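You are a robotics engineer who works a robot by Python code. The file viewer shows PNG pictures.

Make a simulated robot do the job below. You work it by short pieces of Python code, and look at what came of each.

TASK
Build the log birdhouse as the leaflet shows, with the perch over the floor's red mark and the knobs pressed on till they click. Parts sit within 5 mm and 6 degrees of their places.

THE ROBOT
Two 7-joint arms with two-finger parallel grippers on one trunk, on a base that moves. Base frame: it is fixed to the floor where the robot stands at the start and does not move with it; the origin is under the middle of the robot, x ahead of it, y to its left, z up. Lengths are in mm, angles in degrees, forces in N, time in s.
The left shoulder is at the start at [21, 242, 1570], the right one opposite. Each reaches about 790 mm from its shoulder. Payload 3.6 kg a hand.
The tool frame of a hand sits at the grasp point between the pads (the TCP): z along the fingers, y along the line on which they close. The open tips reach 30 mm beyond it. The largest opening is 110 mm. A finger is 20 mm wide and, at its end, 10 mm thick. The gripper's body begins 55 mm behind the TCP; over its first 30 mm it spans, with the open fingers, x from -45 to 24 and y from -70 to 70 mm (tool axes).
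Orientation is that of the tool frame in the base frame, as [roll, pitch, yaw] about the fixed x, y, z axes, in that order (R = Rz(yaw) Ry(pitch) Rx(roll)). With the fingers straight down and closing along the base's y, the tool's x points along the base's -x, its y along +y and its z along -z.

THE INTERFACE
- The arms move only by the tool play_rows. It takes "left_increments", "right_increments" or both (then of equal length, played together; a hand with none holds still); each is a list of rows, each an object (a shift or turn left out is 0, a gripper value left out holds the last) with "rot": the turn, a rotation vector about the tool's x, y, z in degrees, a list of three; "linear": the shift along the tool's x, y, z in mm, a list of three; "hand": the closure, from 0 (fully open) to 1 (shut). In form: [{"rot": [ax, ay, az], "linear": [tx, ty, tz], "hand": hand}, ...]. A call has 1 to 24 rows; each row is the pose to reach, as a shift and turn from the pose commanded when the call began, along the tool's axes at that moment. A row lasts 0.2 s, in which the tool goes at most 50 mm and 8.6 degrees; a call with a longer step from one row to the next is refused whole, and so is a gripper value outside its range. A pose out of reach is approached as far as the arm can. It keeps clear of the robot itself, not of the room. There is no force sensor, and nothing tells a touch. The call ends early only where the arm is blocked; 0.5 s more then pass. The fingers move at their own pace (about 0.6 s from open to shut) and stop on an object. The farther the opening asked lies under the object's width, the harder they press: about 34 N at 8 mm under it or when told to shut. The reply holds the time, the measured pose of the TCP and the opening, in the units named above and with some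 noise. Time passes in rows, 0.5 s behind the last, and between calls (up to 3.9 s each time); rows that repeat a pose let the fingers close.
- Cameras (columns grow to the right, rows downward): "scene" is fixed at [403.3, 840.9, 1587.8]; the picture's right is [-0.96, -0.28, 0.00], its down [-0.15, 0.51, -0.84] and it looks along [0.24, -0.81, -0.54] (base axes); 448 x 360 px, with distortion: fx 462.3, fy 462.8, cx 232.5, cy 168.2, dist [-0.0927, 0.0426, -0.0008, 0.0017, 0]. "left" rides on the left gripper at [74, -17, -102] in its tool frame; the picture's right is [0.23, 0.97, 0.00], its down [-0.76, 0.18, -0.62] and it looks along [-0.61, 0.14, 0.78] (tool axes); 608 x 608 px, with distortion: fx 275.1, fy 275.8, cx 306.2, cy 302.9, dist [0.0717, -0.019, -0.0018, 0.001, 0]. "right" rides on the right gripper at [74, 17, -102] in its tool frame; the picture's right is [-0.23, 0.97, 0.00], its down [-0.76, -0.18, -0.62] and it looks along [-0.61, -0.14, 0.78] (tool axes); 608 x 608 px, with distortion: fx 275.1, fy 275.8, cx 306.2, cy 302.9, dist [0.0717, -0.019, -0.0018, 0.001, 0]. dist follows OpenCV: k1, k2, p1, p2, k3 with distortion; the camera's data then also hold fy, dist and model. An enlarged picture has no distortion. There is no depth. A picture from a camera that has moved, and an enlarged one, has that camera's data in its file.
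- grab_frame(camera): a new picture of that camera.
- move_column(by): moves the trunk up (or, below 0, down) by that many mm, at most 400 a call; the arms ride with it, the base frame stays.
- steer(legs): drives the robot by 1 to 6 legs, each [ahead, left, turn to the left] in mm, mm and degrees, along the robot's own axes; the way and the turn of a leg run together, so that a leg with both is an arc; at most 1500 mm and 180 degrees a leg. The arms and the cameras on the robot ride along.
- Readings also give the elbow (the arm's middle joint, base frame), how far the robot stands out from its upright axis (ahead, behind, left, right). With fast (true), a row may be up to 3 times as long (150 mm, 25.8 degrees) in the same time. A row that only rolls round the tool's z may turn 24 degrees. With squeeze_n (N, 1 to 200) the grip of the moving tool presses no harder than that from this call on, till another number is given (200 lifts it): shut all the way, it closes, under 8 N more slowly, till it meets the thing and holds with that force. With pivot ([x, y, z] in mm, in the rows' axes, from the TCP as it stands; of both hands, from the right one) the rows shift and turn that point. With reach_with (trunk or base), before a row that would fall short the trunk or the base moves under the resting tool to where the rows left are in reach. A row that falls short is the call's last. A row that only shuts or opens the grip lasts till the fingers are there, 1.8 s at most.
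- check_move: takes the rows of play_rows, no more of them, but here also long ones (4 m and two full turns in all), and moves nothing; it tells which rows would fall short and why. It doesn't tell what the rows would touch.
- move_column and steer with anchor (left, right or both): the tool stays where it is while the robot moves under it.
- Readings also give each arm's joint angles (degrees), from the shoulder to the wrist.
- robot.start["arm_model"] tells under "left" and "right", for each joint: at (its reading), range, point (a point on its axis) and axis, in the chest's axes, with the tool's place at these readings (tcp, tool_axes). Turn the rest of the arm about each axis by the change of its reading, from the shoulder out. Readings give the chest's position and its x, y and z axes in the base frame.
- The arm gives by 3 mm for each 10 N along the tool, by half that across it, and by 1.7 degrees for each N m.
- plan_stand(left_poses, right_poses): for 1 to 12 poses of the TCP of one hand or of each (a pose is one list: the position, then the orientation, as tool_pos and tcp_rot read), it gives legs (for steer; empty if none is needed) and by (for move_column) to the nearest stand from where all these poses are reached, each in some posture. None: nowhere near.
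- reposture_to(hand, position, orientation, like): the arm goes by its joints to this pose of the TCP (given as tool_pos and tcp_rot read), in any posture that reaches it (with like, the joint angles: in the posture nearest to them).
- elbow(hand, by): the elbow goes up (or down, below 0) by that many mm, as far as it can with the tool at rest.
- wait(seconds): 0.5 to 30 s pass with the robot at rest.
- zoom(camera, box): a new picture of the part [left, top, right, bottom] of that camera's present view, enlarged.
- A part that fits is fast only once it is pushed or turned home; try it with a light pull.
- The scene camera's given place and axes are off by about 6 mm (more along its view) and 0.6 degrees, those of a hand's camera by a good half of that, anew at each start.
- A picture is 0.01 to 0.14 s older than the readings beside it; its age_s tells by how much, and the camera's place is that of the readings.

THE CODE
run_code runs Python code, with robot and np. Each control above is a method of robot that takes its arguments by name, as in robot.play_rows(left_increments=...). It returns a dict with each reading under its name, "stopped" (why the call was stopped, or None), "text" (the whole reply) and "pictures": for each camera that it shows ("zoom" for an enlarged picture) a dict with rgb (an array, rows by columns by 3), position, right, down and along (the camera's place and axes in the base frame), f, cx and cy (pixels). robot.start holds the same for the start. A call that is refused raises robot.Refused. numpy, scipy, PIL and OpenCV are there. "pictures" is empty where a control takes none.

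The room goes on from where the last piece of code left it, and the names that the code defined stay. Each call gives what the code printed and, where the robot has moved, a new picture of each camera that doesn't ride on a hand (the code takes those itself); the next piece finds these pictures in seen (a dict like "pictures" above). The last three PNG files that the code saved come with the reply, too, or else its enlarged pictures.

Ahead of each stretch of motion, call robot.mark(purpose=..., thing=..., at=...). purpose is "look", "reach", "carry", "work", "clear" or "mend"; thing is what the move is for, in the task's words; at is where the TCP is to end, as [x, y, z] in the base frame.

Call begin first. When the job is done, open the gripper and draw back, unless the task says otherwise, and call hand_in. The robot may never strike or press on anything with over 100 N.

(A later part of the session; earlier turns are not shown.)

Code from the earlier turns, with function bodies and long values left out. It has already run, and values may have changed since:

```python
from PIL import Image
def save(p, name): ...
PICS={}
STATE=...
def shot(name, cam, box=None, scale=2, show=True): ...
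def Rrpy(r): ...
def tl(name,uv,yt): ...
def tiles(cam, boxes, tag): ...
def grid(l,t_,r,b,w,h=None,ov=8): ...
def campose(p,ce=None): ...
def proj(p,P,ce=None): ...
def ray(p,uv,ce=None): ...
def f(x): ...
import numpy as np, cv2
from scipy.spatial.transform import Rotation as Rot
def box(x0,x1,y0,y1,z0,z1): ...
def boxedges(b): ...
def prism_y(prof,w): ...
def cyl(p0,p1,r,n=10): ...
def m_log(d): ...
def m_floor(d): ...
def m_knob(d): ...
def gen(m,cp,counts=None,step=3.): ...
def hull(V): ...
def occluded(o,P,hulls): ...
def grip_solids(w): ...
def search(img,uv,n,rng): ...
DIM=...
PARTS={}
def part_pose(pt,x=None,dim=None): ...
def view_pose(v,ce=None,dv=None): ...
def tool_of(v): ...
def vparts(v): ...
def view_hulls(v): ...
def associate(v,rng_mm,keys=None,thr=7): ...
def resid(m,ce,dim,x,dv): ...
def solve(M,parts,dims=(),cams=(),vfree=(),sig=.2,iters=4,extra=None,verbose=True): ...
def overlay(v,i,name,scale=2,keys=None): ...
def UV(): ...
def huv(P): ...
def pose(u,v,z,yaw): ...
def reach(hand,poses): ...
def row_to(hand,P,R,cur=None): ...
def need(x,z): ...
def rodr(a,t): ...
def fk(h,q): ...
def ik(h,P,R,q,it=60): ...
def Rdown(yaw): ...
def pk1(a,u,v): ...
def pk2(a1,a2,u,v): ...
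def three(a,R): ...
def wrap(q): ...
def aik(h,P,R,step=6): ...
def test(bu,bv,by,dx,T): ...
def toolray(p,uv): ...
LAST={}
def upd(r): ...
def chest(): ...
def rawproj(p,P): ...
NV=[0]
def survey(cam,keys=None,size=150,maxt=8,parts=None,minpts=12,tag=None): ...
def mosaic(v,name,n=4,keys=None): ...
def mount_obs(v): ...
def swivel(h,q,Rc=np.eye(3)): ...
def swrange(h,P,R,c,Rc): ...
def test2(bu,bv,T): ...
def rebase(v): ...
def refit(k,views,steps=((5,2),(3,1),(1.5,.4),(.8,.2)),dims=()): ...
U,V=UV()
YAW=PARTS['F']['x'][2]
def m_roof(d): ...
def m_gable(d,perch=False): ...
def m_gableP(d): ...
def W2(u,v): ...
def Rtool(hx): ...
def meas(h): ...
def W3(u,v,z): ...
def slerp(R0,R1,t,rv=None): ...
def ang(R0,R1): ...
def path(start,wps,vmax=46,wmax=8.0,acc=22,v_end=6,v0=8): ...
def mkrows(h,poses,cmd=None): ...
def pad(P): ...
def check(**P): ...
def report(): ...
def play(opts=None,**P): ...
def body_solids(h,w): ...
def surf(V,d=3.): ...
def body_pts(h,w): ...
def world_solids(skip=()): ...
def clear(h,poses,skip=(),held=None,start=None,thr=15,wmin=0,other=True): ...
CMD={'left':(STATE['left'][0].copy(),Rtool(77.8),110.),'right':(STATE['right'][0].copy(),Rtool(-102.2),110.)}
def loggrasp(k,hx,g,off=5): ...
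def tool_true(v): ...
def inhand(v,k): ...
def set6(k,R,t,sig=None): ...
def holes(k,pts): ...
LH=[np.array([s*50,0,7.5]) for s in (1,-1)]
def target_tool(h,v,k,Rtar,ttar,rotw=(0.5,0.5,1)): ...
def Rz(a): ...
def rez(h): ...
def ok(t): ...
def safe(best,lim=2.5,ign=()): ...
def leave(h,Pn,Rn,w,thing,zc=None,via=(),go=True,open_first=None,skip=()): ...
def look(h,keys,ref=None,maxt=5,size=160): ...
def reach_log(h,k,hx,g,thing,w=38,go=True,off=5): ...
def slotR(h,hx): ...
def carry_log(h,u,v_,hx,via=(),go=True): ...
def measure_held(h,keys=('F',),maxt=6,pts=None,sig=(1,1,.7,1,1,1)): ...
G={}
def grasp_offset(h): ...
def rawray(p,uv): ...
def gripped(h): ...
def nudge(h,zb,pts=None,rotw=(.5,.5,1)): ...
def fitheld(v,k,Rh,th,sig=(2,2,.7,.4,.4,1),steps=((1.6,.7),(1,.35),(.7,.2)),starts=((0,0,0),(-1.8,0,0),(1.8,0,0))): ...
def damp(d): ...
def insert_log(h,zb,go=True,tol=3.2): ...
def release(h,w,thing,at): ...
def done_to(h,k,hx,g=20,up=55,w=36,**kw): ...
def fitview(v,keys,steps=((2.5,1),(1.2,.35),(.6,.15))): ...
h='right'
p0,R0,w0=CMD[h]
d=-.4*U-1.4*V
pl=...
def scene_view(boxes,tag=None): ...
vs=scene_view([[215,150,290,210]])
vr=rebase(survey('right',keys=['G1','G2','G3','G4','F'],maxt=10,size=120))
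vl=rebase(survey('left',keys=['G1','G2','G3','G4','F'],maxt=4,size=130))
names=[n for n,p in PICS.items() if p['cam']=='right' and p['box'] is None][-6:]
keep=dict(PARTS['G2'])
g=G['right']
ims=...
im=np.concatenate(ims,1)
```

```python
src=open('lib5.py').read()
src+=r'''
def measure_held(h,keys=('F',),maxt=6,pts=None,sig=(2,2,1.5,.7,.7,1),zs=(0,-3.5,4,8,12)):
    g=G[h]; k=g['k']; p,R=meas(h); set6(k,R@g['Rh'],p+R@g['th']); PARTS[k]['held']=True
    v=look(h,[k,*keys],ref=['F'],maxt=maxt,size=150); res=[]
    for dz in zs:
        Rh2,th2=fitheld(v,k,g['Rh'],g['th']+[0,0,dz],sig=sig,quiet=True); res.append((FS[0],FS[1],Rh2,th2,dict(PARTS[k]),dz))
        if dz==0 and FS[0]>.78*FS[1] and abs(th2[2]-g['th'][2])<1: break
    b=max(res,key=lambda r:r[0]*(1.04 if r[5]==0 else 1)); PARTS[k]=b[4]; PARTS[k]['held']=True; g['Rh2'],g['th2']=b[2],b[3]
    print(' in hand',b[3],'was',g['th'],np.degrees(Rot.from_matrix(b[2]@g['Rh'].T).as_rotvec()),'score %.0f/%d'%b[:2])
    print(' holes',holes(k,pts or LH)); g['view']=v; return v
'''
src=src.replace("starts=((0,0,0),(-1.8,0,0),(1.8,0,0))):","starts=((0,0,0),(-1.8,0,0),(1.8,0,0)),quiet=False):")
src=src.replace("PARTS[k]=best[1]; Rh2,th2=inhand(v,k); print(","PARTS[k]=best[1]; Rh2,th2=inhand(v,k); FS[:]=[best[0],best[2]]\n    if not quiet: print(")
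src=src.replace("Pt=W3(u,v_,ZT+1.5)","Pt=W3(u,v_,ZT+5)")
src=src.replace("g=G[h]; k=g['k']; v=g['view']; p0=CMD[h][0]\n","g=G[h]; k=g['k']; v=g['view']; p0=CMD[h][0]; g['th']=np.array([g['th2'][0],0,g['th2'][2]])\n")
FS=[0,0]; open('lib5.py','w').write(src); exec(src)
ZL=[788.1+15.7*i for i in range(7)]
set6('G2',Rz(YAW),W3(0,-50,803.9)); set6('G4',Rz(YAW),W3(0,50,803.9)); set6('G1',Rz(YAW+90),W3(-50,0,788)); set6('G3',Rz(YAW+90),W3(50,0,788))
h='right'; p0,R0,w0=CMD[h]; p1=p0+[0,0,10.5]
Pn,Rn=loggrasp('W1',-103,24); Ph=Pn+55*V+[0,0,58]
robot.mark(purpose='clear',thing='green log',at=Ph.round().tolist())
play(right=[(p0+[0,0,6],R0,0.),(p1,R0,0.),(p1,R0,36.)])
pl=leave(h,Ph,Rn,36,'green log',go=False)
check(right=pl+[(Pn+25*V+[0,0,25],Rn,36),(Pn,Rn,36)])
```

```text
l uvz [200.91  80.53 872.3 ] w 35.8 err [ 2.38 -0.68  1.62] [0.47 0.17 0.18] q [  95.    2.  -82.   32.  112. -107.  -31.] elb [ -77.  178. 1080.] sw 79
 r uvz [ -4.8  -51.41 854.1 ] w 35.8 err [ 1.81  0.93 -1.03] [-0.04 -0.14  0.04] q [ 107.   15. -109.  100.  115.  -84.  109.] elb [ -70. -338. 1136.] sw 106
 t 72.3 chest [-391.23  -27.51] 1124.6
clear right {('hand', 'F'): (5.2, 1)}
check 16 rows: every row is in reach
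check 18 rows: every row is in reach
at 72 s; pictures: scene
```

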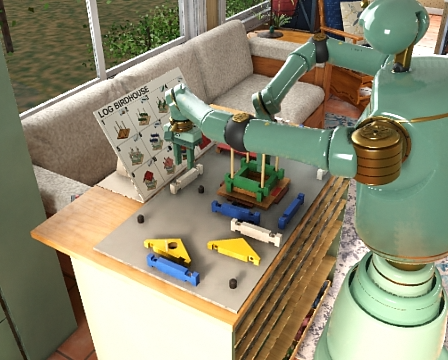

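```python
r=leave('right',Ph,Rn,36,'green log'); print(r is True)
if r is True and reach_log('left','W4',77,23,'white log'):
    v=carry_log('left',50,0,YAW+90)
    if isinstance(v,dict): save(v['full'],'a.png')
```

```text
clear right {('hand', 'F'): (5.2, 1)}
check 16 rows: every row is in reach
 l uvz [201.05  80.36 871.8 ] w 35.8 err [ 2.48 -0.88  1.12] [0.47 0.17 0.18] q [  95.    2.  -82.   32.  112. -107.  -31.] elb [ -74.  181. 1083.] sw 79
 r uvz [-158.7  -165.41  873.  ] w 35.8 err [-0.1  -0.05  2.9 ] [-0.17  0.14  0.19] q [  94.   41.  -96.  144.  110. -106.   48.] elb [-124. -470. 1076.] sw 89
 t 76.0 chest [-390.81  -27.52] 1124.1
True
 view dv [-0.12 -0.07  0.02 -0.76  0.59 -0.42] n 365 med 0.07
n 327 med 0.073 in.3 0.83
W4 [ 872.14 -263.74   72.41] [0.05 0.06 0.05]
 moved [-0.    0.01 -0.01]
clear left {('hand', 'W4'): (9.0, 4), ('hand', 'table'): (7.1, 4)}
check 4 rows: every row is in reach
 l uvz [197.57  81.2  812.9 ] w 15.3 err [ 0.2   0.47 -0.12] [0.37 0.51 0.29] q [ 90.  -2. -82.  24. 107. -99. -39.] elb [ -80.  160. 1057.] sw 78
 r uvz [-159.19 -165.52  873.4 ] w 35.8 err [-0.57 -0.03  2.43] [-0.17  0.14  0.09] q [  94.   41.  -96.  144.  110. -106.   48.] elb [-128. -467. 1077.] sw 89
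 t 77.9 chest [-390.89  -27.64] 1124.1
 width 15.3
 view dv [ 0.02 -0.03 -0.11  0.16  0.33 -0.91] n 96 med 0.11
 in hand [-6.21  0.13 36.95] [ 0.25  0.13 -0.05] score 132/184
clear left {('hand', 'table'): (11.7, 1), ('held', 'table'): (4.7, 1), ('held', 'F'): (6.7, 12)}
check 12 rows: every row is in reach
 l uvz [ 49.61   5.7  983.7 ] w 15.3 err [-0.49  0.5  -1.  ] [ 0.34 -0.28 -0.18] q [ 107.   14.  -86.   87.  134. -119.   22.] elb [ -77.  250. 1144.] sw 88
 r uvz [-159.12 -165.4   873.4 ] w 35.8 err [-0.47  0.07  2.43] [-0.17  0.14  0.09] q [  94.   41.  -96.  144.  110. -106.   48.] elb [-128. -467. 1077.] sw 89
 t 80.6 chest [-390.34  -28.23] 1122.5
 view dv [-0.02 -0.06 -0.04 -0.09  0.07  0.16] n 270 med 0.09
 in hand [-6.3   0.   36.44] was [-6.21  0.   36.95] [ 0.35 -0.02  0.05] score 130/176
 holes [array([ 49.97,  49.62, 955.24]), array([ 49.49, -50.37, 954.59])]
at 81 s; pictures: scene, a.png
```

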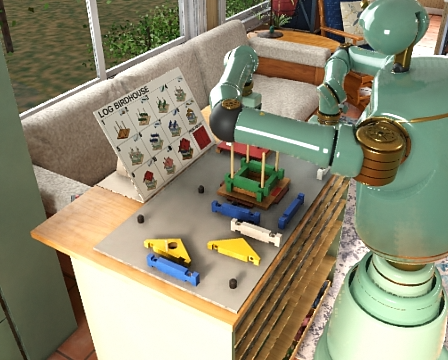

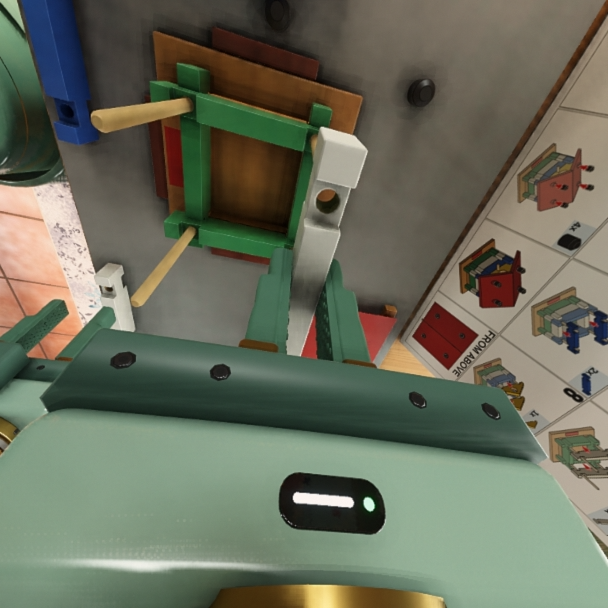

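```python
def scene_fit(keys,box=(213,135,293,205),show=True):
    vs=scene_view([list(box)]); fitview(vs,['F'])
    for k in keys:
        R_,t_=part_pose(PARTS[k]); best=None
        for dz in (0,-2,2,5,8):
            set6(k,R_,t_+[0,0,dz],(.7,.7,4,.7,.7,.7))
            for rng,sg in ((1.6,.7),(1,.3),(.7,.25)):
                M=associate(vs,rng,[k],thr=5)
                if M: solve(M,[k],sig=sg,verbose=False)
            sc=sum(np.exp(-(m['r']/.3)**2).sum() for m in M)
            if best is None or sc>best[0]: best=(sc,dict(PARTS[k]),sum(len(m['r']) for m in M))
        PARTS[k]=best[1]; R2,t2=part_pose(PARTS[k]); print(' scene',k,huv(t2),round(t2[2],1),PARTS[k]['x'][3:],'score %.0f/%d'%(best[0],best[2]))
    if show: overlay(vs,0,'s.png')
    return vs
r=insert_log('left',ZL[2]); print(r)
vs=scene_fit(['W4'])
```

```text
corr uvz [ 0.24  0.4  -4.38] rot [-0.11  0.    0.27]
clear left {('hand', 'F'): (5.8, 8), ('hand', 'G3'): (8.3, 8)}
check 8 rows: every row is in reach
 l uvz [ 49.65   4.17 855.7 ] w 15.3 err [-0.73 -1.63 -0.78] [ 0.34 -0.36  0.15] q [  91.   15.  -88.   86.  114. -109.   16.] elb [ -80.  249. 1058.] sw 82
 r uvz [-159.48 -165.18  873.2 ] w 35.8 err [-0.77  0.37  2.23] [-0.19  0.04  0.09] q [  94.   41.  -96.  144.  110. -106.   48.] elb [-127. -468. 1076.] sw 89
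 t 82.6 chest [-391.79  -30.41] 1123.2
 view dv [ 0.13 -0.04 -0.05  0.7   0.96  0.82] n 142 med 0.07
 in hand [-6.17  0.11 36.6 ] was [-6.3   0.   36.44] [ 0.24  0.22 -0.13] score 95/146
 holes [array([ 49.98,  49.52, 827.77]), array([ 50.84, -50.47, 826.62])]
 bottom 819.7 want 819.5
True
 view dv [ 0.02 -0.06 -0.01 -0.15  0.64  0.45] n 198 med 0.31
 scene W4 [50.18  0.1 ] 821.3 [-0.35  0.16  0.46] score 44/64
at 83 s; pictures: scene, s.png
```

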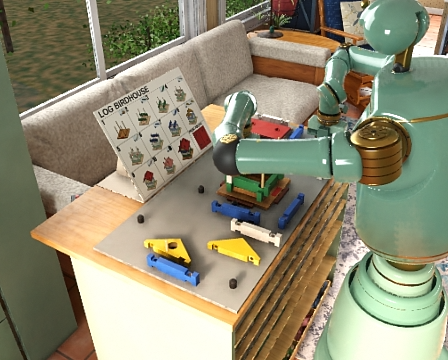

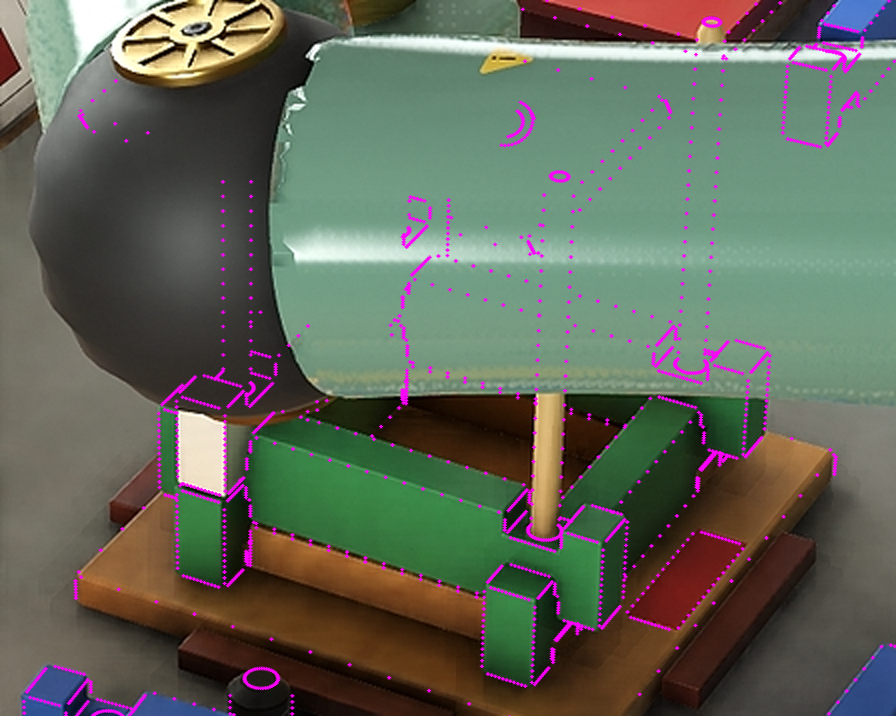

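```python
src=open('lib5.py').read()
src=src.replace("w=34,go=True,off=5):","w=34,go=True,off=5,pre=None):").replace("wp=[dict(p=Pc+[0,0,min(34,p0[2]-Pc[2]-8)],R=Rg","wp=[dict(p=Pc+(pre if pre is not None else [0,0,min(36,p0[2]-Pc[2]-8)]),R=Rg")
open('lib5.py','w').write(src); exec(src)
set6('W4',Rz(YAW+90),W3(50,0,819.7))
r=done_to('left','W3',167,23); print(r is True)
if r is True and reach_log('right','W1',-103,23,'white log',pre=30*V+[0,0,30]):
    p0=CMD['right'][0]
    v=carry_log('right',-50,0,YAW-90,via=[dict(p=p0+25*V+[0,0,28],r=20),dict(p=W3(-135,-135,930),r=40),dict(p=W3(-115,-90,1010),r=40)])
    if isinstance(v,dict): save(v['full'],'a.png')
```

```text
l uvz [ 49.22   4.69 852.8 ] w 36.3 err [-1.03 -1.03 -3.68] [ 0.24 -0.34  0.15] q [  91.   15.  -88.   86.  113. -109.   16.] elb [ -82.  250. 1057.] sw 82
 r uvz [-158.61 -165.39  874.  ] w 35.8 err [ 0.03 -0.03  3.03] [-0.17  0.14  0.09] q [  94.   41.  -96.  144.  110. -106.   48.] elb [-127. -467. 1076.] sw 89
 t 83.7 chest [-390.09  -28.89] 1123.1
clear left {('hand', 'W4'): (10.0, 1), ('hand', 'F'): (4.9, 1)}
check 16 rows: every row is in reach
 l uvz [-109.71  202.87  872.1 ] w 36.3 err [1.67 0.84 4.  ] [-0.08  0.12  0.04] q [ 109.   60. -110.  138.  109.  -94.  107.] elb [-211.  453. 1129.] sw 98
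 r uvz [-158.51 -165.36  874.  ] w 35.8 err [ 0.13 -0.03  3.03] [-0.17  0.14  0.09] q [  93.   41.  -96.  144.  109. -106.   48.] elb [-129. -470. 1076.] sw 89
 t 87.9 chest [-390.79  -28.54] 1124.8
True
 view dv [ 0.   -0.06 -0.04 -0.2   0.67 -0.75] n 254 med 0.05
n 264 med 0.057 in.3 0.86
W1 [ 460.22 -467.98   77.12] [0.05 0.06 0.06]
 moved [-0.    0.    0.01]
clear right {('hand', 'W1'): (8.9, 2), ('hand', 'table'): (6.9, 5)}
check 5 rows: every row is in reach
 l uvz [-109.81  202.85  872.3 ] w 36.3 err [1.07 0.59 3.  ] [-0.08  0.12  0.04] q [ 109.   60. -110.  138.  109.  -94.  107.] elb [-210.  453. 1130.] sw 98
 r uvz [-160.83 -220.99  813.  ] w 15.3 err [-2.31  0.5   0.09] [-0.14 -0.17  0.08] q [  81.   54.  -99.  143.   92. -101.   33.] elb [-190. -524. 1038.] sw 90
 t 90.3 chest [-391.08  -28.61] 1124.8
 width 15.3
 view: no reference
 in hand [-5.49  0.28 37.31] [ 0.09  0.02 -0.01] score 139/175
clear right {('hand', 'table'): (10.4, 1), ('held', 'table'): (3.1, 1), ('held', 'F'): (7.0, 12)}
check 12 rows: every row is in reach
 l uvz [-109.74  202.97  872.1 ] w 36.3 err [1.17 0.69 2.8 ] [-0.08  0.12  0.04] q [ 109.   60. -110.  138.  110.  -95.  107.] elb [-207.  451. 1127.] sw 98
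 r uvz [-51.38  -7.1  982.3 ] w 14.7 err [-2.01 -0.76 -3.05] [-0.12 -0.08  0.12] q [ 110.   11.  -87.  104.  134. -111.   40.] elb [ -70. -315. 1160.] sw 94
 t 93.9 chest [-389.56  -28.05] 1123.4
 view dv [ 0.07 -0.18 -0.04  0.4  -0.58  0.12] n 260 med 0.09
 in hand [-5.38  0.38 39.82] was [-5.49  0.   37.31] [-0.06  0.47 -0.04] score 146/175
 holes [array([-50.87,  48.06, 949.89]), array([-50.65, -51.94, 950.69])]
at 94 s; pictures: scene, a.png
```

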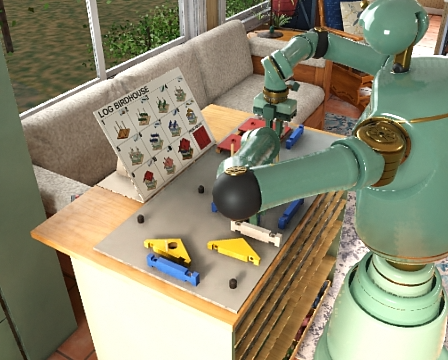

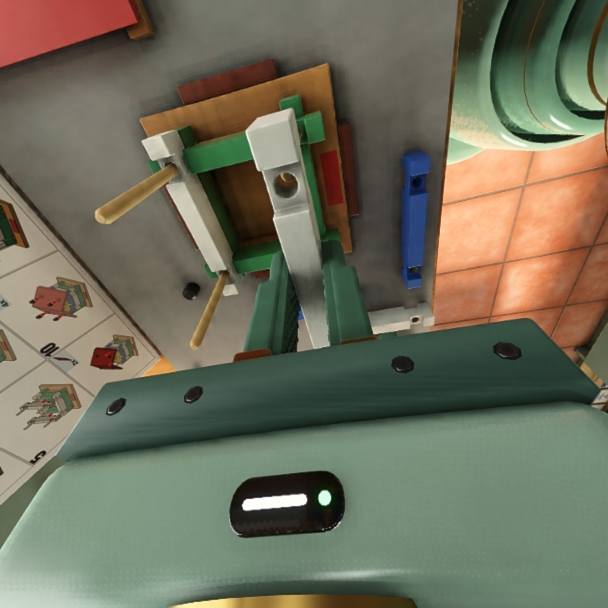

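```python
r=insert_log('right',820.3); print(r); save(G['right']['view']['full'],'a.png')
```

```text
corr uvz [0.77 1.9  0.24] rot [ 0.15  0.03 -0.13]
clear right {('hand', 'F'): (5.0, 7), ('hand', 'G1'): (12.8, 8)}
check 8 rows: every row is in reach
 l uvz [-109.74  202.97  872.2 ] w 36.3 err [1.17 0.69 2.9 ] [-0.08  0.12  0.04] q [ 109.   60. -110.  138.  110.  -95.  107.] elb [-207.  451. 1127.] sw 98
 r uvz [-50.78  -4.81 861.4 ] w 14.7 err [-0.53  0.43  0.46] [-0.19 -0.22  0.25] q [  94.   10.  -93.  103.  113. -105.   37.] elb [ -69. -311. 1069.] sw 87
 t 95.8 chest [-389.91  -28.34] 1123.5
 view dv [ 0.01 -0.08 -0.13  0.67 -0.59 -1.15] n 165 med 0.13
 in hand [-5.23  0.38 39.69] was [-5.38  0.   39.82] [-0.03  0.61  0.  ] score 97/128
 holes [array([-49.92,  50.1 , 827.61]), array([-49.94, -49.9 , 828.63])]
 bottom 820.6 want 820.3
True
at 96 s; pictures: scene, a.png
```

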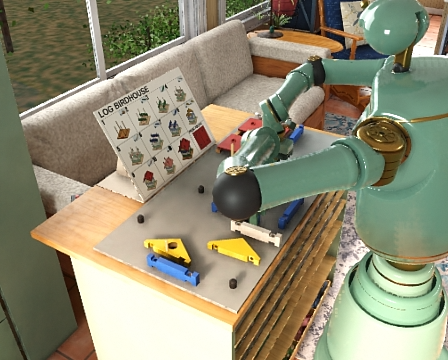

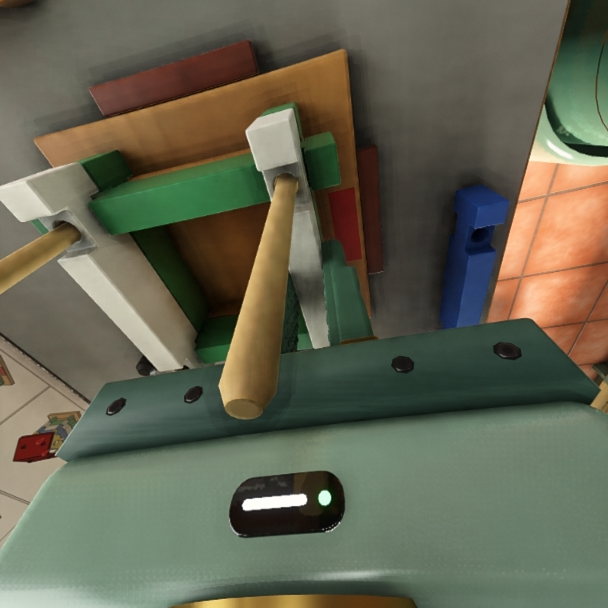

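```python
r=done_to('right','W2',167,20,up=45); print(r is True)
if r is True and reach_log('left','W3',167,22,'white log'):
    v=carry_log('left',0,50,YAW+180)
    if isinstance(v,dict): save(v['full'],'a.png')
```

```text
l uvz [-109.74  202.97  872.1 ] w 36.3 err [1.17 0.69 2.8 ] [-0.08  0.12  0.04] q [ 109.   60. -110.  138.  110.  -95.  107.] elb [-207.  451. 1127.] sw 98
 r uvz [-52.01  -5.71 860.6 ] w 36.0 err [-1.93 -0.17 -0.34] [-0.05 -0.05  0.15] q [  94.   10.  -93.  103.  113. -105.   37.] elb [ -70. -313. 1070.] sw 87
 t 96.5 chest [-389.93  -28.24] 1123.4
clear right {('hand', 'W1'): (10.0, 1), ('hand', 'F'): (8.8, 1)}
check 18 rows: every row is in reach
 l uvz [-109.71  202.87  872.1 ] w 36.3 err [1.17 0.59 2.8 ] [-0.08  0.12  0.04] q [ 109.   60. -110.  139.  110.  -95.  107.] elb [-207.  451. 1127.] sw 98
 r uvz [ 131.93 -418.43  864.6 ] w 36.0 err [0.36 1.61 3.5 ] [-0.51  0.02 -0.2 ] q [100.  50. -98.  70. 121. -94.  49.] elb [-153. -507. 1100.] sw 99
 t 101.2 chest [-390.66  -28.2 ] 1122.7
True
 view dv [ 0.1  -0.08 -0.09 -1.47  0.54 -0.02] n 608 med 0.07
n 330 med 0.068 in.3 0.87
W3 [604.62 -73.23 -12.45] [0.06 0.04 0.05]
 moved [ 0.01 -0.01 -0.02]
clear left {('hand', 'W3'): (8.5, 2), ('hand', 'table'): (7.2, 4)}
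check 4 rows: every row is in reach
 l uvz [-109.88  201.81  814.9 ] w 15.0 err [0.28 0.62 1.73] [ 0.24  0.15 -0.15] q [ 100.   58. -112.  134.   97.  -90.  105.] elb [-200.  448. 1095.] sw 99
 r uvz [ 131.89 -418.23  864.6 ] w 36.0 err [0.25 1.33 2.45] [-0.51  0.02 -0.2 ] q [100.  50. -98.  70. 121. -94.  50.] elb [-153. -507. 1100.] sw 99
 t 102.9 chest [-390.66  -28.2 ] 1122.7
 width 15.0
 view dv [ 0.07  0.01  0.06  0.98  0.5  -0.76] n 95 med 0.21
 in hand [-3.78  0.12 38.28] [0.16 0.04 0.09] score 146/176
clear left {('hand', 'table'): (12.6, 1), ('held', 'table'): (4.4, 1), ('held', 'F'): (6.7, 12)}
check 12 rows: every row is in reach
 l uvz [ -3.32  48.14 984.3 ] w 14.9 err [ 0.04 -1.01 -1.73] [ 0.17 -0.14  0.02] q [ 122.   24. -102.  106.  136.  -99.  108.] elb [-105.  302. 1214.] sw 105
 r uvz [ 131.89 -418.23  864.7 ] w 36.0 err [0.25 1.33 2.55] [-0.51  0.02 -0.2 ] q [100.  50. -98.  70. 120. -94.  49.] elb [-156. -505. 1104.] sw 99
 t 105.9 chest [-390.28  -28.94] 1124.5
 view dv [ 0.13  0.   -0.02 -0.02 -0.13  0.04] n 244 med 0.09
 in hand [-3.72  0.03 37.8 ] was [-3.78  0.   38.28] [ 0.4  -0.15  0.07] score 139/177
 holes [array([ 50.38,  48.41, 954.23]), array([-49.62,  48.54, 953.86])]
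at 106 s; pictures: scene, a.png
```

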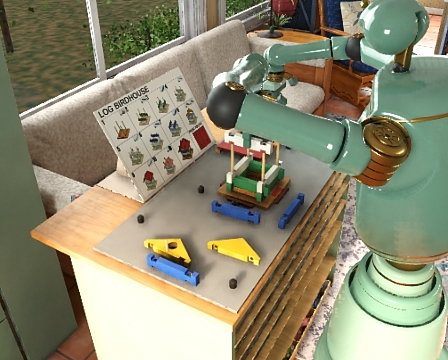

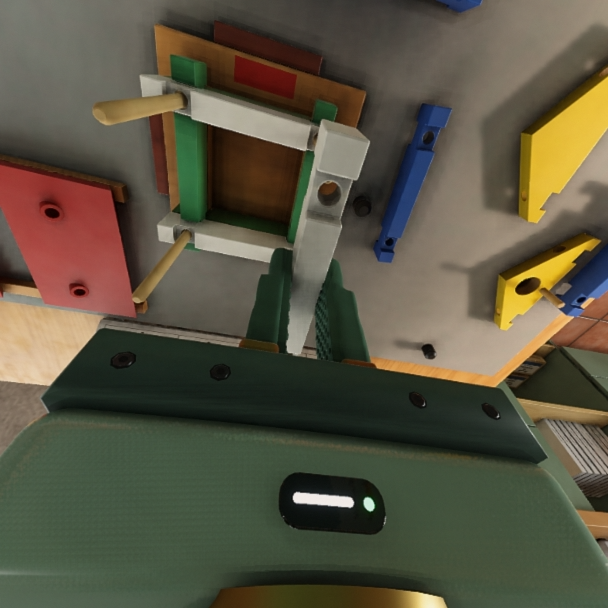

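```python
r=insert_log('left',836.2); print(r); save(G['left']['view']['full'],'a.png')
if r:
    r=done_to('left','B1',77,23); print(r is True)
v=look('right',['W2','R2'],maxt=5); refit('W2',[v],((1.5,.5),(.8,.2))); refit('R2',[v],((1.5,.5),(.8,.2))); print(huv(PARTS['W2']['x']),huv(PARTS['R2']['x'])); save(v['full'],'b.png')
```

```text
corr uvz [-0.36  1.52 -3.5 ] rot [0.03 0.06 0.08]
clear left {('hand', 'F'): (3.8, 7), ('hand', 'G4'): (10.8, 8)}
check 8 rows: every row is in reach
 l uvz [ -3.3  50.3 874.8] w 14.9 err [ 0.52  0.46 -0.02] [ 0.14 -0.2  -0.05] q [ 108.   24. -106.  106.  118.  -92.  108.] elb [ -89.  303. 1136.] sw 101
 r uvz [ 131.96 -418.11  864.6 ] w 36.0 err [0.35 1.43 2.45] [-0.51  0.02 -0.2 ] q [ 99.  50. -98.  70. 120. -94.  49.] elb [-154. -506. 1101.] sw 99
 t 107.9 chest [-391.43  -29.3 ] 1124.6
 view dv [ 0.05 -0.05  0.05 -0.39 -0.37  0.03] n 151 med 0.10
 in hand [-3.69  0.03 37.9 ] was [-3.72  0.   37.8 ] [ 0.4  -0.08  0.03] score 112/136
 holes [array([ 50.21,  50.29, 844.7 ]), array([-49.79,  50.21, 844.32])]
 bottom 837.0 want 836.2
True
 l uvz [ -3.67  50.11 875.  ] w 35.9 err [0.12 0.36 0.18] [ 0.14 -0.2  -0.05] q [ 108.   24. -106.  106.  118.  -92.  108.] elb [ -89.  303. 1136.] sw 101
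 r uvz [ 131.98 -418.21  864.6 ] w 36.0 err [0.35 1.33 2.45] [-0.51  0.02 -0.2 ] q [ 99.  50. -98.  70. 120. -94.  49.] elb [-154. -506. 1101.] sw 99
 t 108.4 chest [-391.41  -29.4 ] 1124.6
clear left {('hand', 'W3'): (10.1, 1), ('hand', 'F'): (15.0, 1)}
check 20 rows: every row is in reach
 l uvz [-152.15   73.92  864.9 ] w 35.9 err [ 0.92  0.8  -3.2 ] [0.14 0.17 0.06] q [  93.   32.  -96.  138.  112. -110.   50.] elb [-110.  339. 1069.] sw 86
 r uvz [ 131.89 -418.23  864.7 ] w 36.0 err [0.25 1.33 2.55] [-0.51  0.02 -0.2 ] q [100.  50. -98.  70. 120. -94.  49.] elb [-157. -510. 1101.] sw 99
 t 112.8 chest [-389.88  -28.02] 1122.6
True
 view dv [ 0.07 -0.1   0.1  -0.45 -0.21 -0.78] n 570 med 0.11
n 335 med 0.054 in.3 0.87
W2 [ 702.61 -733.72  -13.49] [0.06 0.04 0.05]
n 236 med 0.11 in.3 0.88
R2 [ 725.83 -600.18  -12.88] [0.1  0.06 0.06]
[ 137.05 -420.15] [ 129.83 -284.8 ]
at 113 s; pictures: scene, a.png, b.png
```

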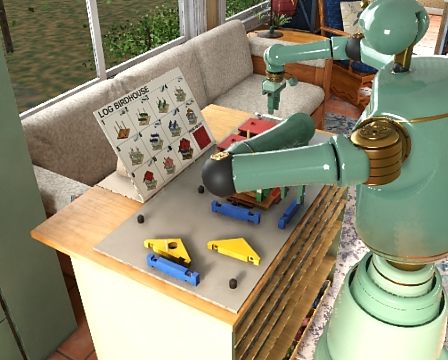

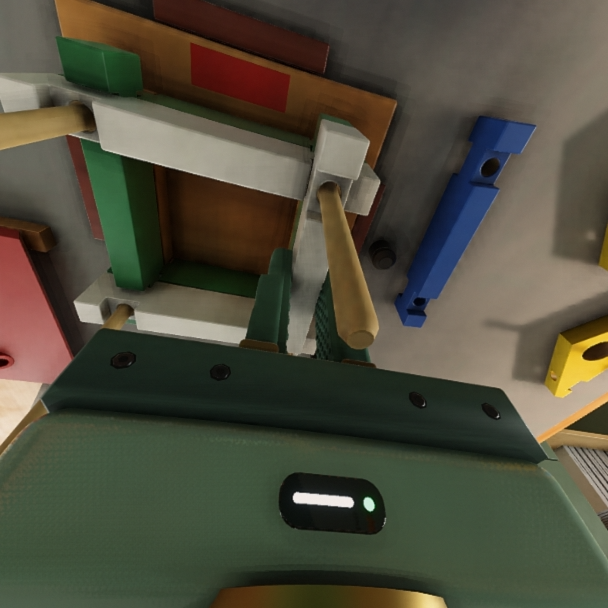

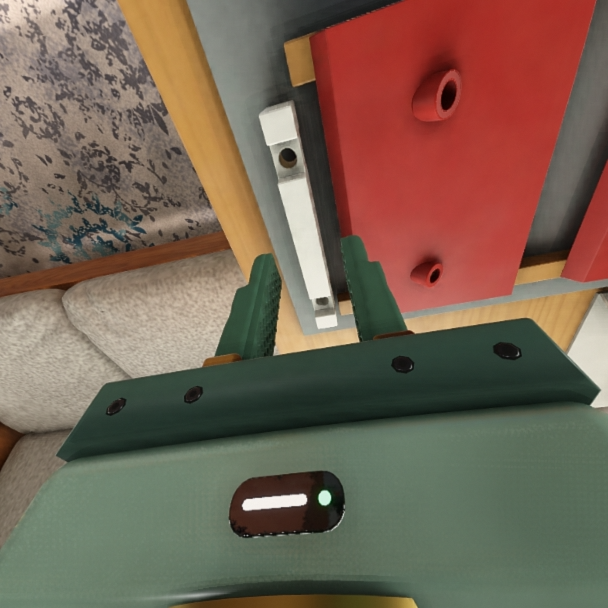

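```python
VROOF=[v]
def goto_cam(h,v,Pg,kappa=.7):
    R,t=tool_true(v); p0=CMD[h][0]; return p0+Pg-t+kappa*(STATE[h][0]-p0)
h='right'; Pg,Rg=loggrasp('W2',167,17.5); Pg=Pg-2.5*V
Pc=goto_cam(h,v,Pg+[0,0,23])
pl=path(CMD[h],[dict(p=Pc+[0,0,10],R=Rg,w=25,r=4),dict(p=Pc,v=8)])
robot.mark(purpose='reach',thing='white log',at=Pg.round().tolist()); play(right=pl)
v=look(h,['W2','R2'],maxt=5); R,t=tool_true(v); print(huv(t),t[2],huv(Pg),Pg[2]); VROOF.append(v)
Pc=goto_cam(h,v,Pg,.4); pl=path(CMD[h],[dict(p=Pc+[0,0,17],r=2,v=6),dict(p=Pc,v=9)]); clear(h,pl,start=(t,CMD[h][1],25)); print(Pc-CMD[h][0])
```

```text
l uvz [-152.03   73.84  865.4 ] w 35.9 err [ 0.74  0.46 -1.74] [0.22 0.05 0.16] q [  93.   32.  -96.  138.  112. -110.   50.] elb [-110.  338. 1072.] sw 86
 r uvz [ 131.06 -420.88  841.2 ] w 24.7 err [-0.72  2.33 -0.33] [-0.61  0.04 -0.11] q [ 97.  49. -98.  68. 118. -91.  47.] elb [-153. -504. 1090.] sw 99
 t 113.9 chest [-389.88  -28.02] 1122.6
 view dv [-0.05 -0.11  0.04 -0.21 -0.2   0.46] n 452 med 0.08
[ 131.13 -421.13] 841.8225665278716 [ 132.05 -422.6 ] 818.6028461722597
clear right {('hand', 'W2'): (1.4, 2), ('hand', 'R2'): (2.4, 3), ('hand', 'table'): (12.2, 3)}
[  0.37  -0.99 -23.31]
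at 114 s; pictures: scene, 478_zoom.png, 479_zoom.png, 480_zoom.png
```

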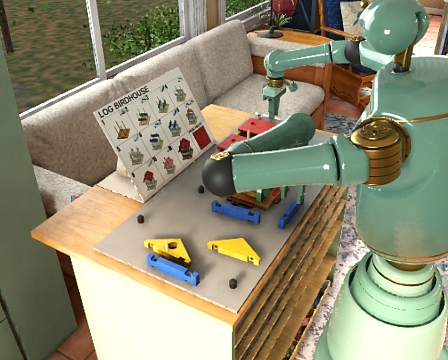

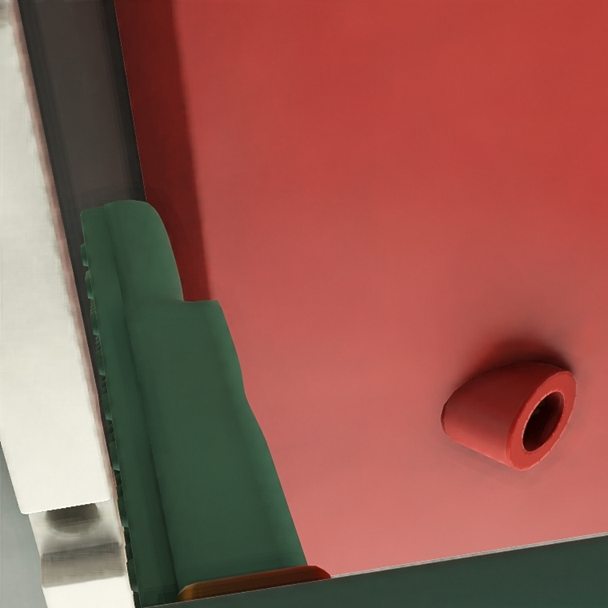

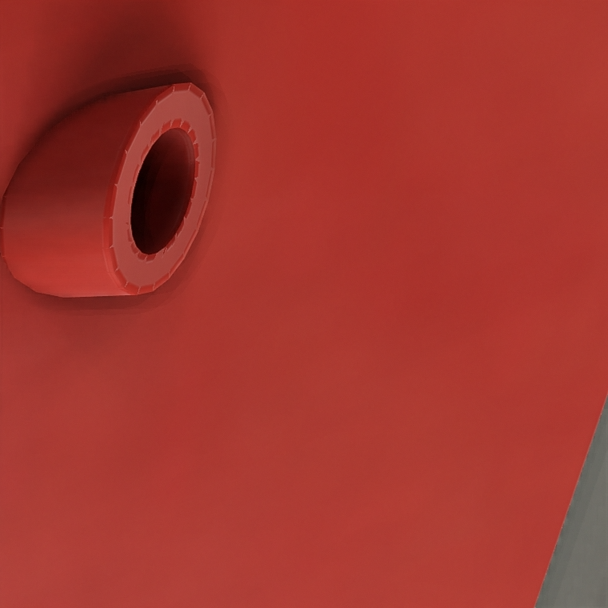

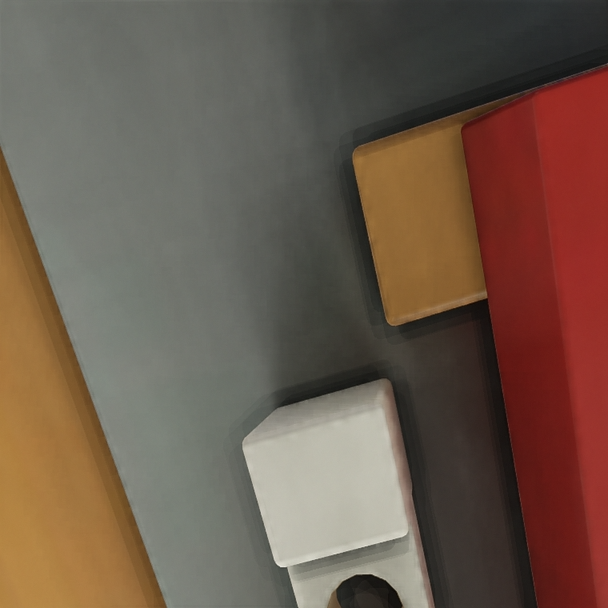

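```python
src=open('lib4.py').read().replace("for v in (-415,-128)","for v in (-406,-128)"); open('lib4.py','w').write(src); exec(src)
play(right=pl+[(Pc,CMD[h][1],0.)])
G[h]=dict(k='W2',thing='white log',Rh=Rg.T@part_pose(PARTS['W2'])[0],th=np.array([-5,0,DIM['H']-17.5+30+.3]))
if gripped(h):
    v=carry_log('right',0,-50,YAW-180)
    if isinstance(v,dict): save(v['full'],'a.png')
```

```text
l uvz [-151.91   73.77  865.3 ] w 35.9 err [ 0.84  0.36 -1.84] [0.22 0.05 0.16] q [  93.   32.  -96.  138.  112. -110.   50.] elb [-110.  338. 1072.] sw 86
 r uvz [ 134.38 -423.71  817.5 ] w 14.7 err [ 1.72 -0.88 -0.62] [-0.39 -0.32 -0.11] q [ 94.  48. -98.  66. 116. -88.  45.] elb [-152. -499. 1080.] sw 100
 t 115.3 chest [-389.88  -28.02] 1122.6
 width 14.7
 view: no reference
 in hand [-3.43  0.27 42.13] [-0.02  0.23 -0.1 ] score 144/179
clear right {('hand', 'R2'): (8.9, 1), ('held', 'R2'): (9.8, 1), ('held', 'table'): (4.6, 1), ('held', 'rail'): (9.8, 1), ('held', 'F'): (7.0, 15)}
check 15 rows: every row is in reach
 l uvz [-151.94   73.86  865.3 ] w 35.9 err [ 0.84  0.46 -1.84] [0.22 0.05 0.16] q [  94.   32.  -96.  138.  112. -110.   50.] elb [-109.  340. 1066.] sw 86
 r uvz [ -3.61 -50.31 990.  ] w 14.7 err [-0.54  0.23 -0.17] [-0.26 -0.25 -0.08] q [ 123.   16. -102.  100.  137.  -96.  110.] elb [ -89. -345. 1216.] sw 109
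 t 119.4 chest [-389.37  -27.09] 1121.5
 view dv [-0.11 -0.1  -0.    0.33  0.26 -0.9 ] n 230 med 0.09
 in hand [-3.33  0.42 41.16] was [-3.43  0.   42.13] [-0.03  0.21 -0.08] score 156/181
 holes [array([ 50.46, -49.9 , 955.82]), array([-49.54, -49.89, 955.46])]
at 119 s; pictures: scene, a.png
```

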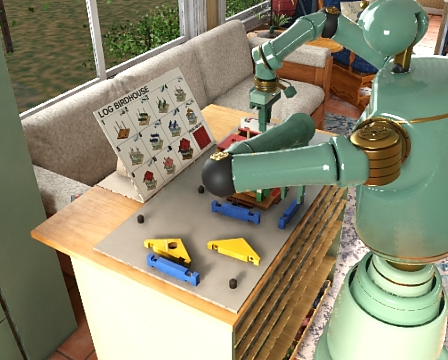

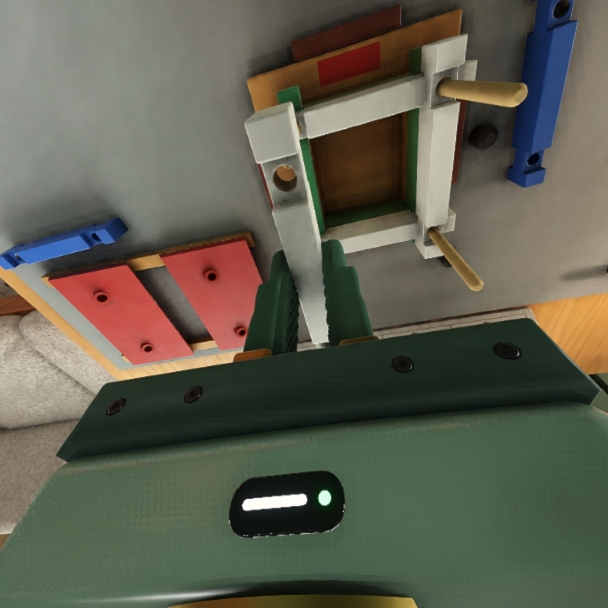

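```python
r=insert_log('right',836.2); print(r); save(G['right']['view']['full'],'a.png')
if r:
    r=done_to('right','B3',-103,22); print(r is True)
    if r is True and reach_log('left','B1',77,22,'blue log'):
        v=carry_log('left',-50,0,YAW+90)
        if isinstance(v,dict): save(v['full'],'b.png')
```

```text
corr uvz [-0.45 -0.13 -5.09] rot [0.09 0.04 0.  ]
clear right {('hand', 'F'): (3.9, 8), ('hand', 'G2'): (14.5, 8)}
check 8 rows: every row is in reach
 l uvz [-152.06   73.94  865.3 ] w 35.9 err [ 0.74  0.56 -1.84] [0.22 0.05 0.16] q [  93.   32.  -96.  138.  112. -109.   50.] elb [-111.  342. 1070.] sw 86
 r uvz [ -1.66 -52.12 879.4 ] w 14.7 err [ 1.72 -2.11  0.8 ] [-0.03 -0.26 -0.08] q [ 109.   16. -106.  100.  118.  -88.  110.] elb [ -74. -344. 1146.] sw 105
 t 121.4 chest [-390.82  -27.93] 1125.5
 view dv [-0.08  0.   -0.03 -0.88  1.11 -1.54] n 149 med 0.08
 in hand [-3.29  0.43 41.72] was [-3.33  0.   41.16] [-0.26  0.43 -0.07] score 99/136
 holes [array([ 50.73, -51.06, 843.51]), array([-49.27, -50.99, 843.88])]
 bottom 836.2 want 836.2
True
 l uvz [-151.89   73.67  865.3 ] w 35.9 err [ 0.84  0.26 -1.84] [0.22 0.05 0.16] q [  93.   32.  -96.  138.  112. -109.   50.] elb [-111.  342. 1070.] sw 86
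 r uvz [ -2.07 -52.12 878.6 ] w 35.6 err [ 1.32 -2.01 -0.  ] [-0.01 -0.16 -0.08] q [ 108.   16. -106.  100.  119.  -88.  110.] elb [ -72. -345. 1146.] sw 105
 t 121.9 chest [-390.68  -28.1 ] 1125.5
clear right {('hand', 'W2'): (12.0, 1)}
check 16 rows: every row is in reach
 l uvz [-151.94   73.86  865.3 ] w 35.9 err [ 0.84  0.46 -1.84] [0.22 0.05 0.16] q [  93.   32.  -96.  138.  112. -109.   50.] elb [-111.  342. 1070.] sw 86
 r uvz [   9.42 -351.32  867.1 ] w 35.6 err [ 0.21 -3.06 -2.  ] [-0.23 -0.16 -0.27] q [  83.   64.  -78.  110.  113. -105.  -13.] elb [-226. -557. 1070.] sw 88
 t 125.7 chest [-390.88  -28.15] 1125.8
True
 view dv [-0.01  0.06  0.01  0.26  0.57  0.17] n 339 med 0.07
n 339 med 0.07 in.3 0.91
B1 [ 529.09 -193.18   76.25] [0.04 0.06 0.05]
 moved [ 0.   -0.02  0.01]
clear left {('hand', 'B1'): (8.8, 2), ('hand', 'table'): (8.5, 4)}
check 4 rows: every row is in reach
 l uvz [-152.34   72.03  813.3 ] w 15.2 err [ 0.75 -0.29 -1.17] [0.12 0.07 0.05] q [  84.   32.  -98.  135.  101. -109.   47.] elb [-120.  341. 1024.] sw 82
 r uvz [   9.81 -351.64  867.  ] w 35.6 err [ 0.45 -2.54 -1.5 ] [-0.31 -0.04  0.23] q [  83.   64.  -78.  110.  114. -105.  -14.] elb [-224. -551. 1068.] sw 88
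 t 127.5 chest [-390.59  -28.49] 1123.4
 width 15.2
 view dv [0.   0.   0.15 0.66 0.21 0.05] n 209 med 0.22
 in hand [-4.89  0.2  38.31] [0.01 0.11 0.11] score 151/183
clear left {('hand', 'table'): (12.8, 1), ('held', 'table'): (4.5, 1), ('held', 'F'): (6.7, 11)}
check 11 rows: every row is in reach
 l uvz [-49.75   2.3  985.6 ] w 15.2 err [-0.33 -1.68 -0.46] [ 0.08 -0.12  0.22] q [ 110.   19.  -87.  110.  136. -115.   40.] elb [ -84.  271. 1162.] sw 91
 r uvz [   9.81 -351.64  867.1 ] w 35.6 err [ 0.45 -2.54 -1.4 ] [-0.31 -0.04  0.23] q [  83.   64.  -78.  110.  114. -105.  -14.] elb [-224. -551. 1068.] sw 88
 t 130.2 chest [-390.49  -28.47] 1123.3
 view dv [ 0.07 -0.14 -0.04 -0.16  0.48  0.74] n 253 med 0.13
 in hand [-4.86  0.12 38.01] was [-4.89  0.   38.31] [0.06 0.04 0.09] score 144/177
 holes [array([-49.68,  48.13, 955.92]), array([-49.52, -51.87, 955.51])]
at 130 s; pictures: scene, a.png, b.png
```

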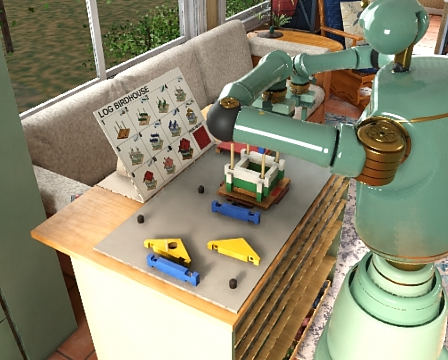

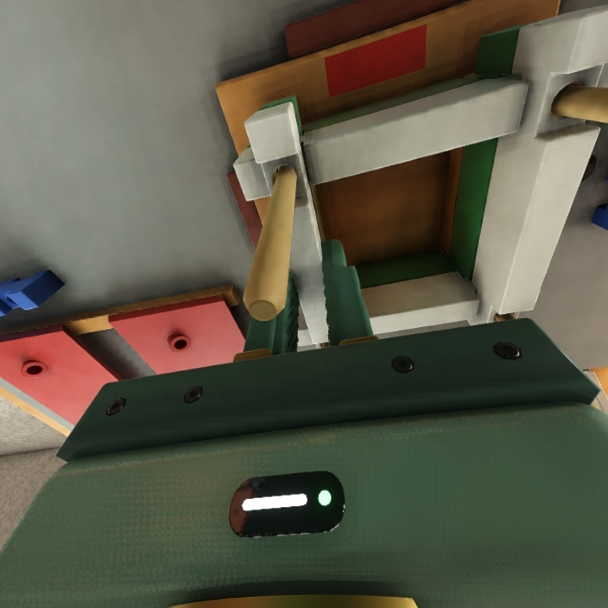

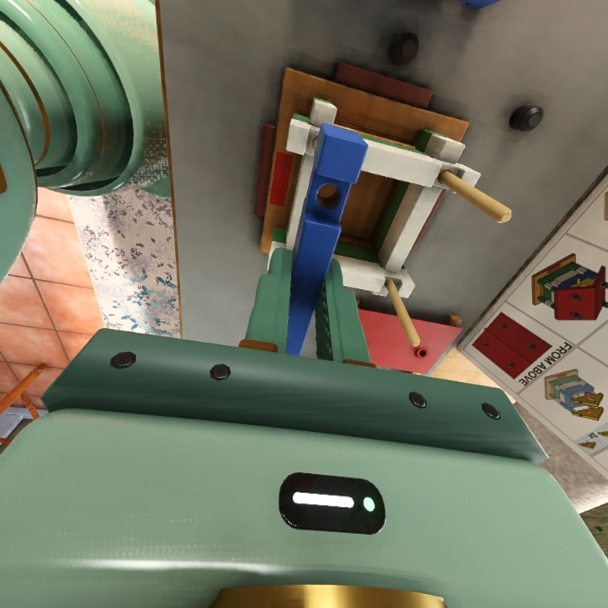

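```python
vs=scene_fit(['G1','G2','G3','G4','W1','W4','W2','W3'],box=(215,140,290,200))
```

```text
view dv [ 0.04 -0.1  -0.02 -0.45 -0.29  0.04] n 243 med 0.22
 scene G1 [-49.77   0.04] 787.9 [0.23 0.32 0.1 ] score 55/84
 scene G2 [ -0.21 -50.11] 804.1 [ 0.2  -0.37  0.15] score 53/83
 scene G3 [50.29  0.15] 788.2 [ 0.28  0.08 -0.5 ] score 46/70
 scene G4 [ 0.19 49.96] 804.2 [ 0.23  0.12 -0.78] score 85/114
 scene W1 [-49.88   0.05] 819.8 [0.42 0.04 0.02] score 78/121
 scene W4 [50.22  0.08] 820.4 [0.28 0.07 0.22] score 84/115
 scene W2 [ -0.2  -50.02] 836.5 [ 0.38 -0.18 -0.18] score 153/270
 scene W3 [-0.18 50.01] 836.1 [ 0.58 -0.22  0.11] score 172/279
at 130 s; pictures: s.png
```

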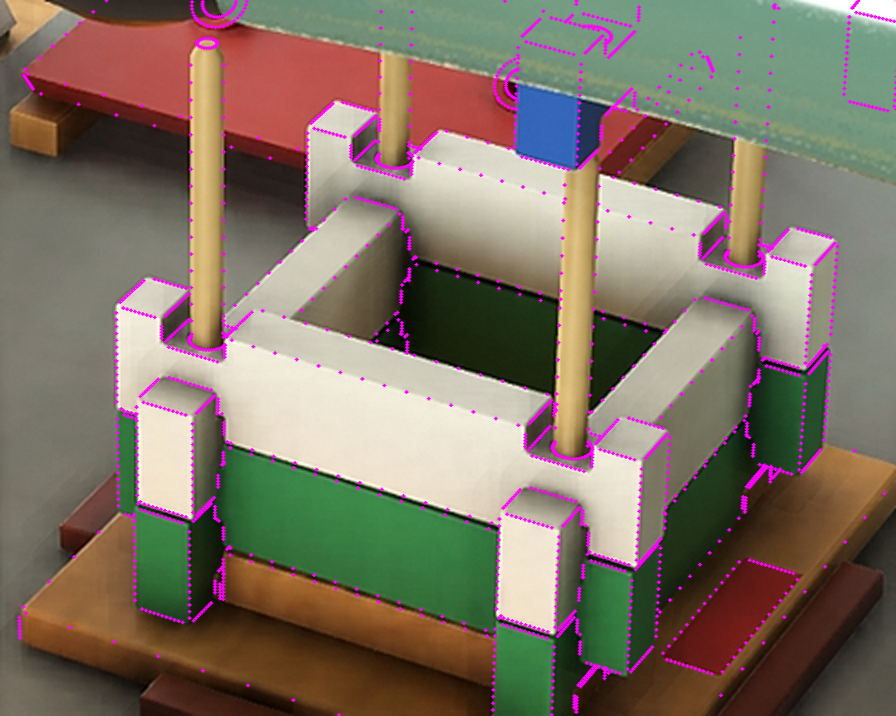

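```python
ZL=[788.05+16.05*i for i in range(7)]
for k,(u,v_,a,l) in dict(G1=(-50,0,90,0),G3=(50,0,90,0),G2=(0,-50,0,1),G4=(0,50,0,1),W1=(-50,0,90,2),W4=(50,0,90,2),W2=(0,-50,0,3),W3=(0,50,0,3)).items(): set6(k,Rz(YAW+a),W3(u,v_,ZL[l]))
r=insert_log('left',ZL[4]); print(r); save(G['left']['view']['full'],'a.png')
if r:
    r=done_to('left','B2',172,22); print(r is True)
    if r is True and reach_log('right','B3',-103,22,'blue log',w=32):
        v=carry_log('right',50,0,YAW-90)
        if isinstance(v,dict): save(v['full'],'b.png')
```

```text
corr uvz [-0.38  1.89 -5.18] rot [-0.06  0.06 -0.09]
clear left {('hand', 'W1'): (9.9, 7), ('hand', 'F'): (9.2, 7)}
check 7 rows: every row is in reach
 l uvz [-50.61   4.26 889.6 ] w 15.2 err [-0.55 -0.07 -0.62] [ 0.04 -0.16  0.31] q [  96.   20.  -90.  112.  120. -112.   38.] elb [ -85.  276. 1082.] sw 85
 r uvz [   9.52 -352.63  868.4 ] w 35.6 err [-0.05 -3.44 -0.1 ] [-0.41 -0.03  0.13] q [  83.   64.  -78.  110.  114. -105.  -13.] elb [-224. -551. 1068.] sw 88
 t 132.0 chest [-391.18  -29.96] 1123.4
 view dv [ 0.2  -0.12  0.14  0.74  0.42  0.29] n 176 med 0.13
 in hand [-4.78  0.01 38.15] was [-4.86  0.   38.01] [0.21 0.1  0.1 ] score 114/136
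 holes [array([-49.74,  50.59, 859.22]), array([-49.29, -49.4 , 858.67])]
 bottom 851.4 want 852.2
True
 l uvz [-49.53   7.17 890.6 ] w 36.4 err [1.15 2.53 0.38] [ 0.04 -0.16  0.31] q [  96.   20.  -90.  112.  120. -112.   38.] elb [ -85.  277. 1086.] sw 85
 r uvz [   9.7  -352.08  868.3 ] w 35.6 err [ 0.25 -2.94 -0.2 ] [-0.3   0.05  0.23] q [  83.   64.  -78.  110.  114. -105.  -13.] elb [-224. -551. 1068.] sw 88
 t 132.7 chest [-391.05  -29.62] 1123.3
clear left {('hand', 'B1'): (10.0, 1), ('hand', 'F'): (13.9, 12)}
check 20 rows: every row is in reach
 l uvz [-22.4  150.98 868.3 ] w 36.4 err [ 0.07 -0.26 -0.8 ] [ 0.3  -0.04  0.1 ] q [ 107.   44. -106.  117.  114.  -93.  106.] elb [-143.  392. 1130.] sw 99
 r uvz [   9.51 -352.12  868.4 ] w 35.6 err [ 0.05 -2.94 -0.1 ] [-0.3   0.05  0.23] q [  83.   64.  -78.  110.  113. -105.  -14.] elb [-221. -555. 1071.] sw 88
 t 137.1 chest [-390.66  -26.87] 1126.3
True
 view dv [ 0.05 -0.13 -0.05  0.47 -0.31 -0.65] n 450 med 0.09
n 325 med 0.068 in.3 0.91
B3 [ 594.3  -630.07   79.5 ] [0.04 0.06 0.05]
 moved [-0.    0.05  0.03]
clear right {('hand', 'B3'): (7.1, 2), ('hand', 'R2'): (11.2, 3), ('hand', 'rail'): (6.1, 4), ('hand', 'table'): (8.7, 4)}
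check 4 rows: every row is in reach
 l uvz [-23.44 149.72 868.6 ] w 36.4 err [-1.25 -1.18 -0.26] [ 0.2  -0.03  0.  ] q [ 107.   44. -106.  118.  114.  -93.  106.] elb [-141.  395. 1127.] sw 99
 r uvz [   8.25 -345.74  816.2 ] w 14.9 err [1.09 1.47 1.55] [-0.13 -0.18  0.1 ] q [ 76.  62. -79. 107. 105. -98. -17.] elb [-219. -548. 1050.] sw 89
 t 139.4 chest [-390.85  -26.91] 1126.3
 width 14.9
 view: no reference
 in hand [-3.03  0.44 39.32] [-0.01 -0.16  0.15] score 157/177
clear right {('hand', 'table'): (13.9, 1), ('hand', 'rail'): (13.9, 1), ('held', 'table'): (4.6, 1), ('held', 'F'): (7.0, 14)}
check 14 rows: every row is in reach
 l uvz [-23.35 149.74 868.5 ] w 36.4 err [-1.15 -1.18 -0.36] [ 0.2  -0.03  0.  ] q [ 107.   44. -106.  118.  114.  -93.  106.] elb [-141.  395. 1127.] sw 99
 r uvz [ 52.09  -3.78 988.2 ] w 14.9 err [ 1.57 -0.7   0.83] [-0.39  0.09 -0.08] q [ 108.    6.  -86.   79.  133. -117.   23.] elb [ -66. -289. 1147.] sw 90
 t 143.2 chest [-389.99  -27.53] 1123.9
 view dv [ 0.17  0.04  0.07  0.43  0.27 -0.67] n 204 med 0.07
 in hand [-3.07  0.45 39.48] was [-3.03  0.   39.32] [ 0.01 -0.14  0.06] score 154/175
 holes [array([ 51.78,  49.78, 955.62]), array([ 51.66, -50.22, 955.81])]
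at 143 s; pictures: scene, a.png, b.png
```

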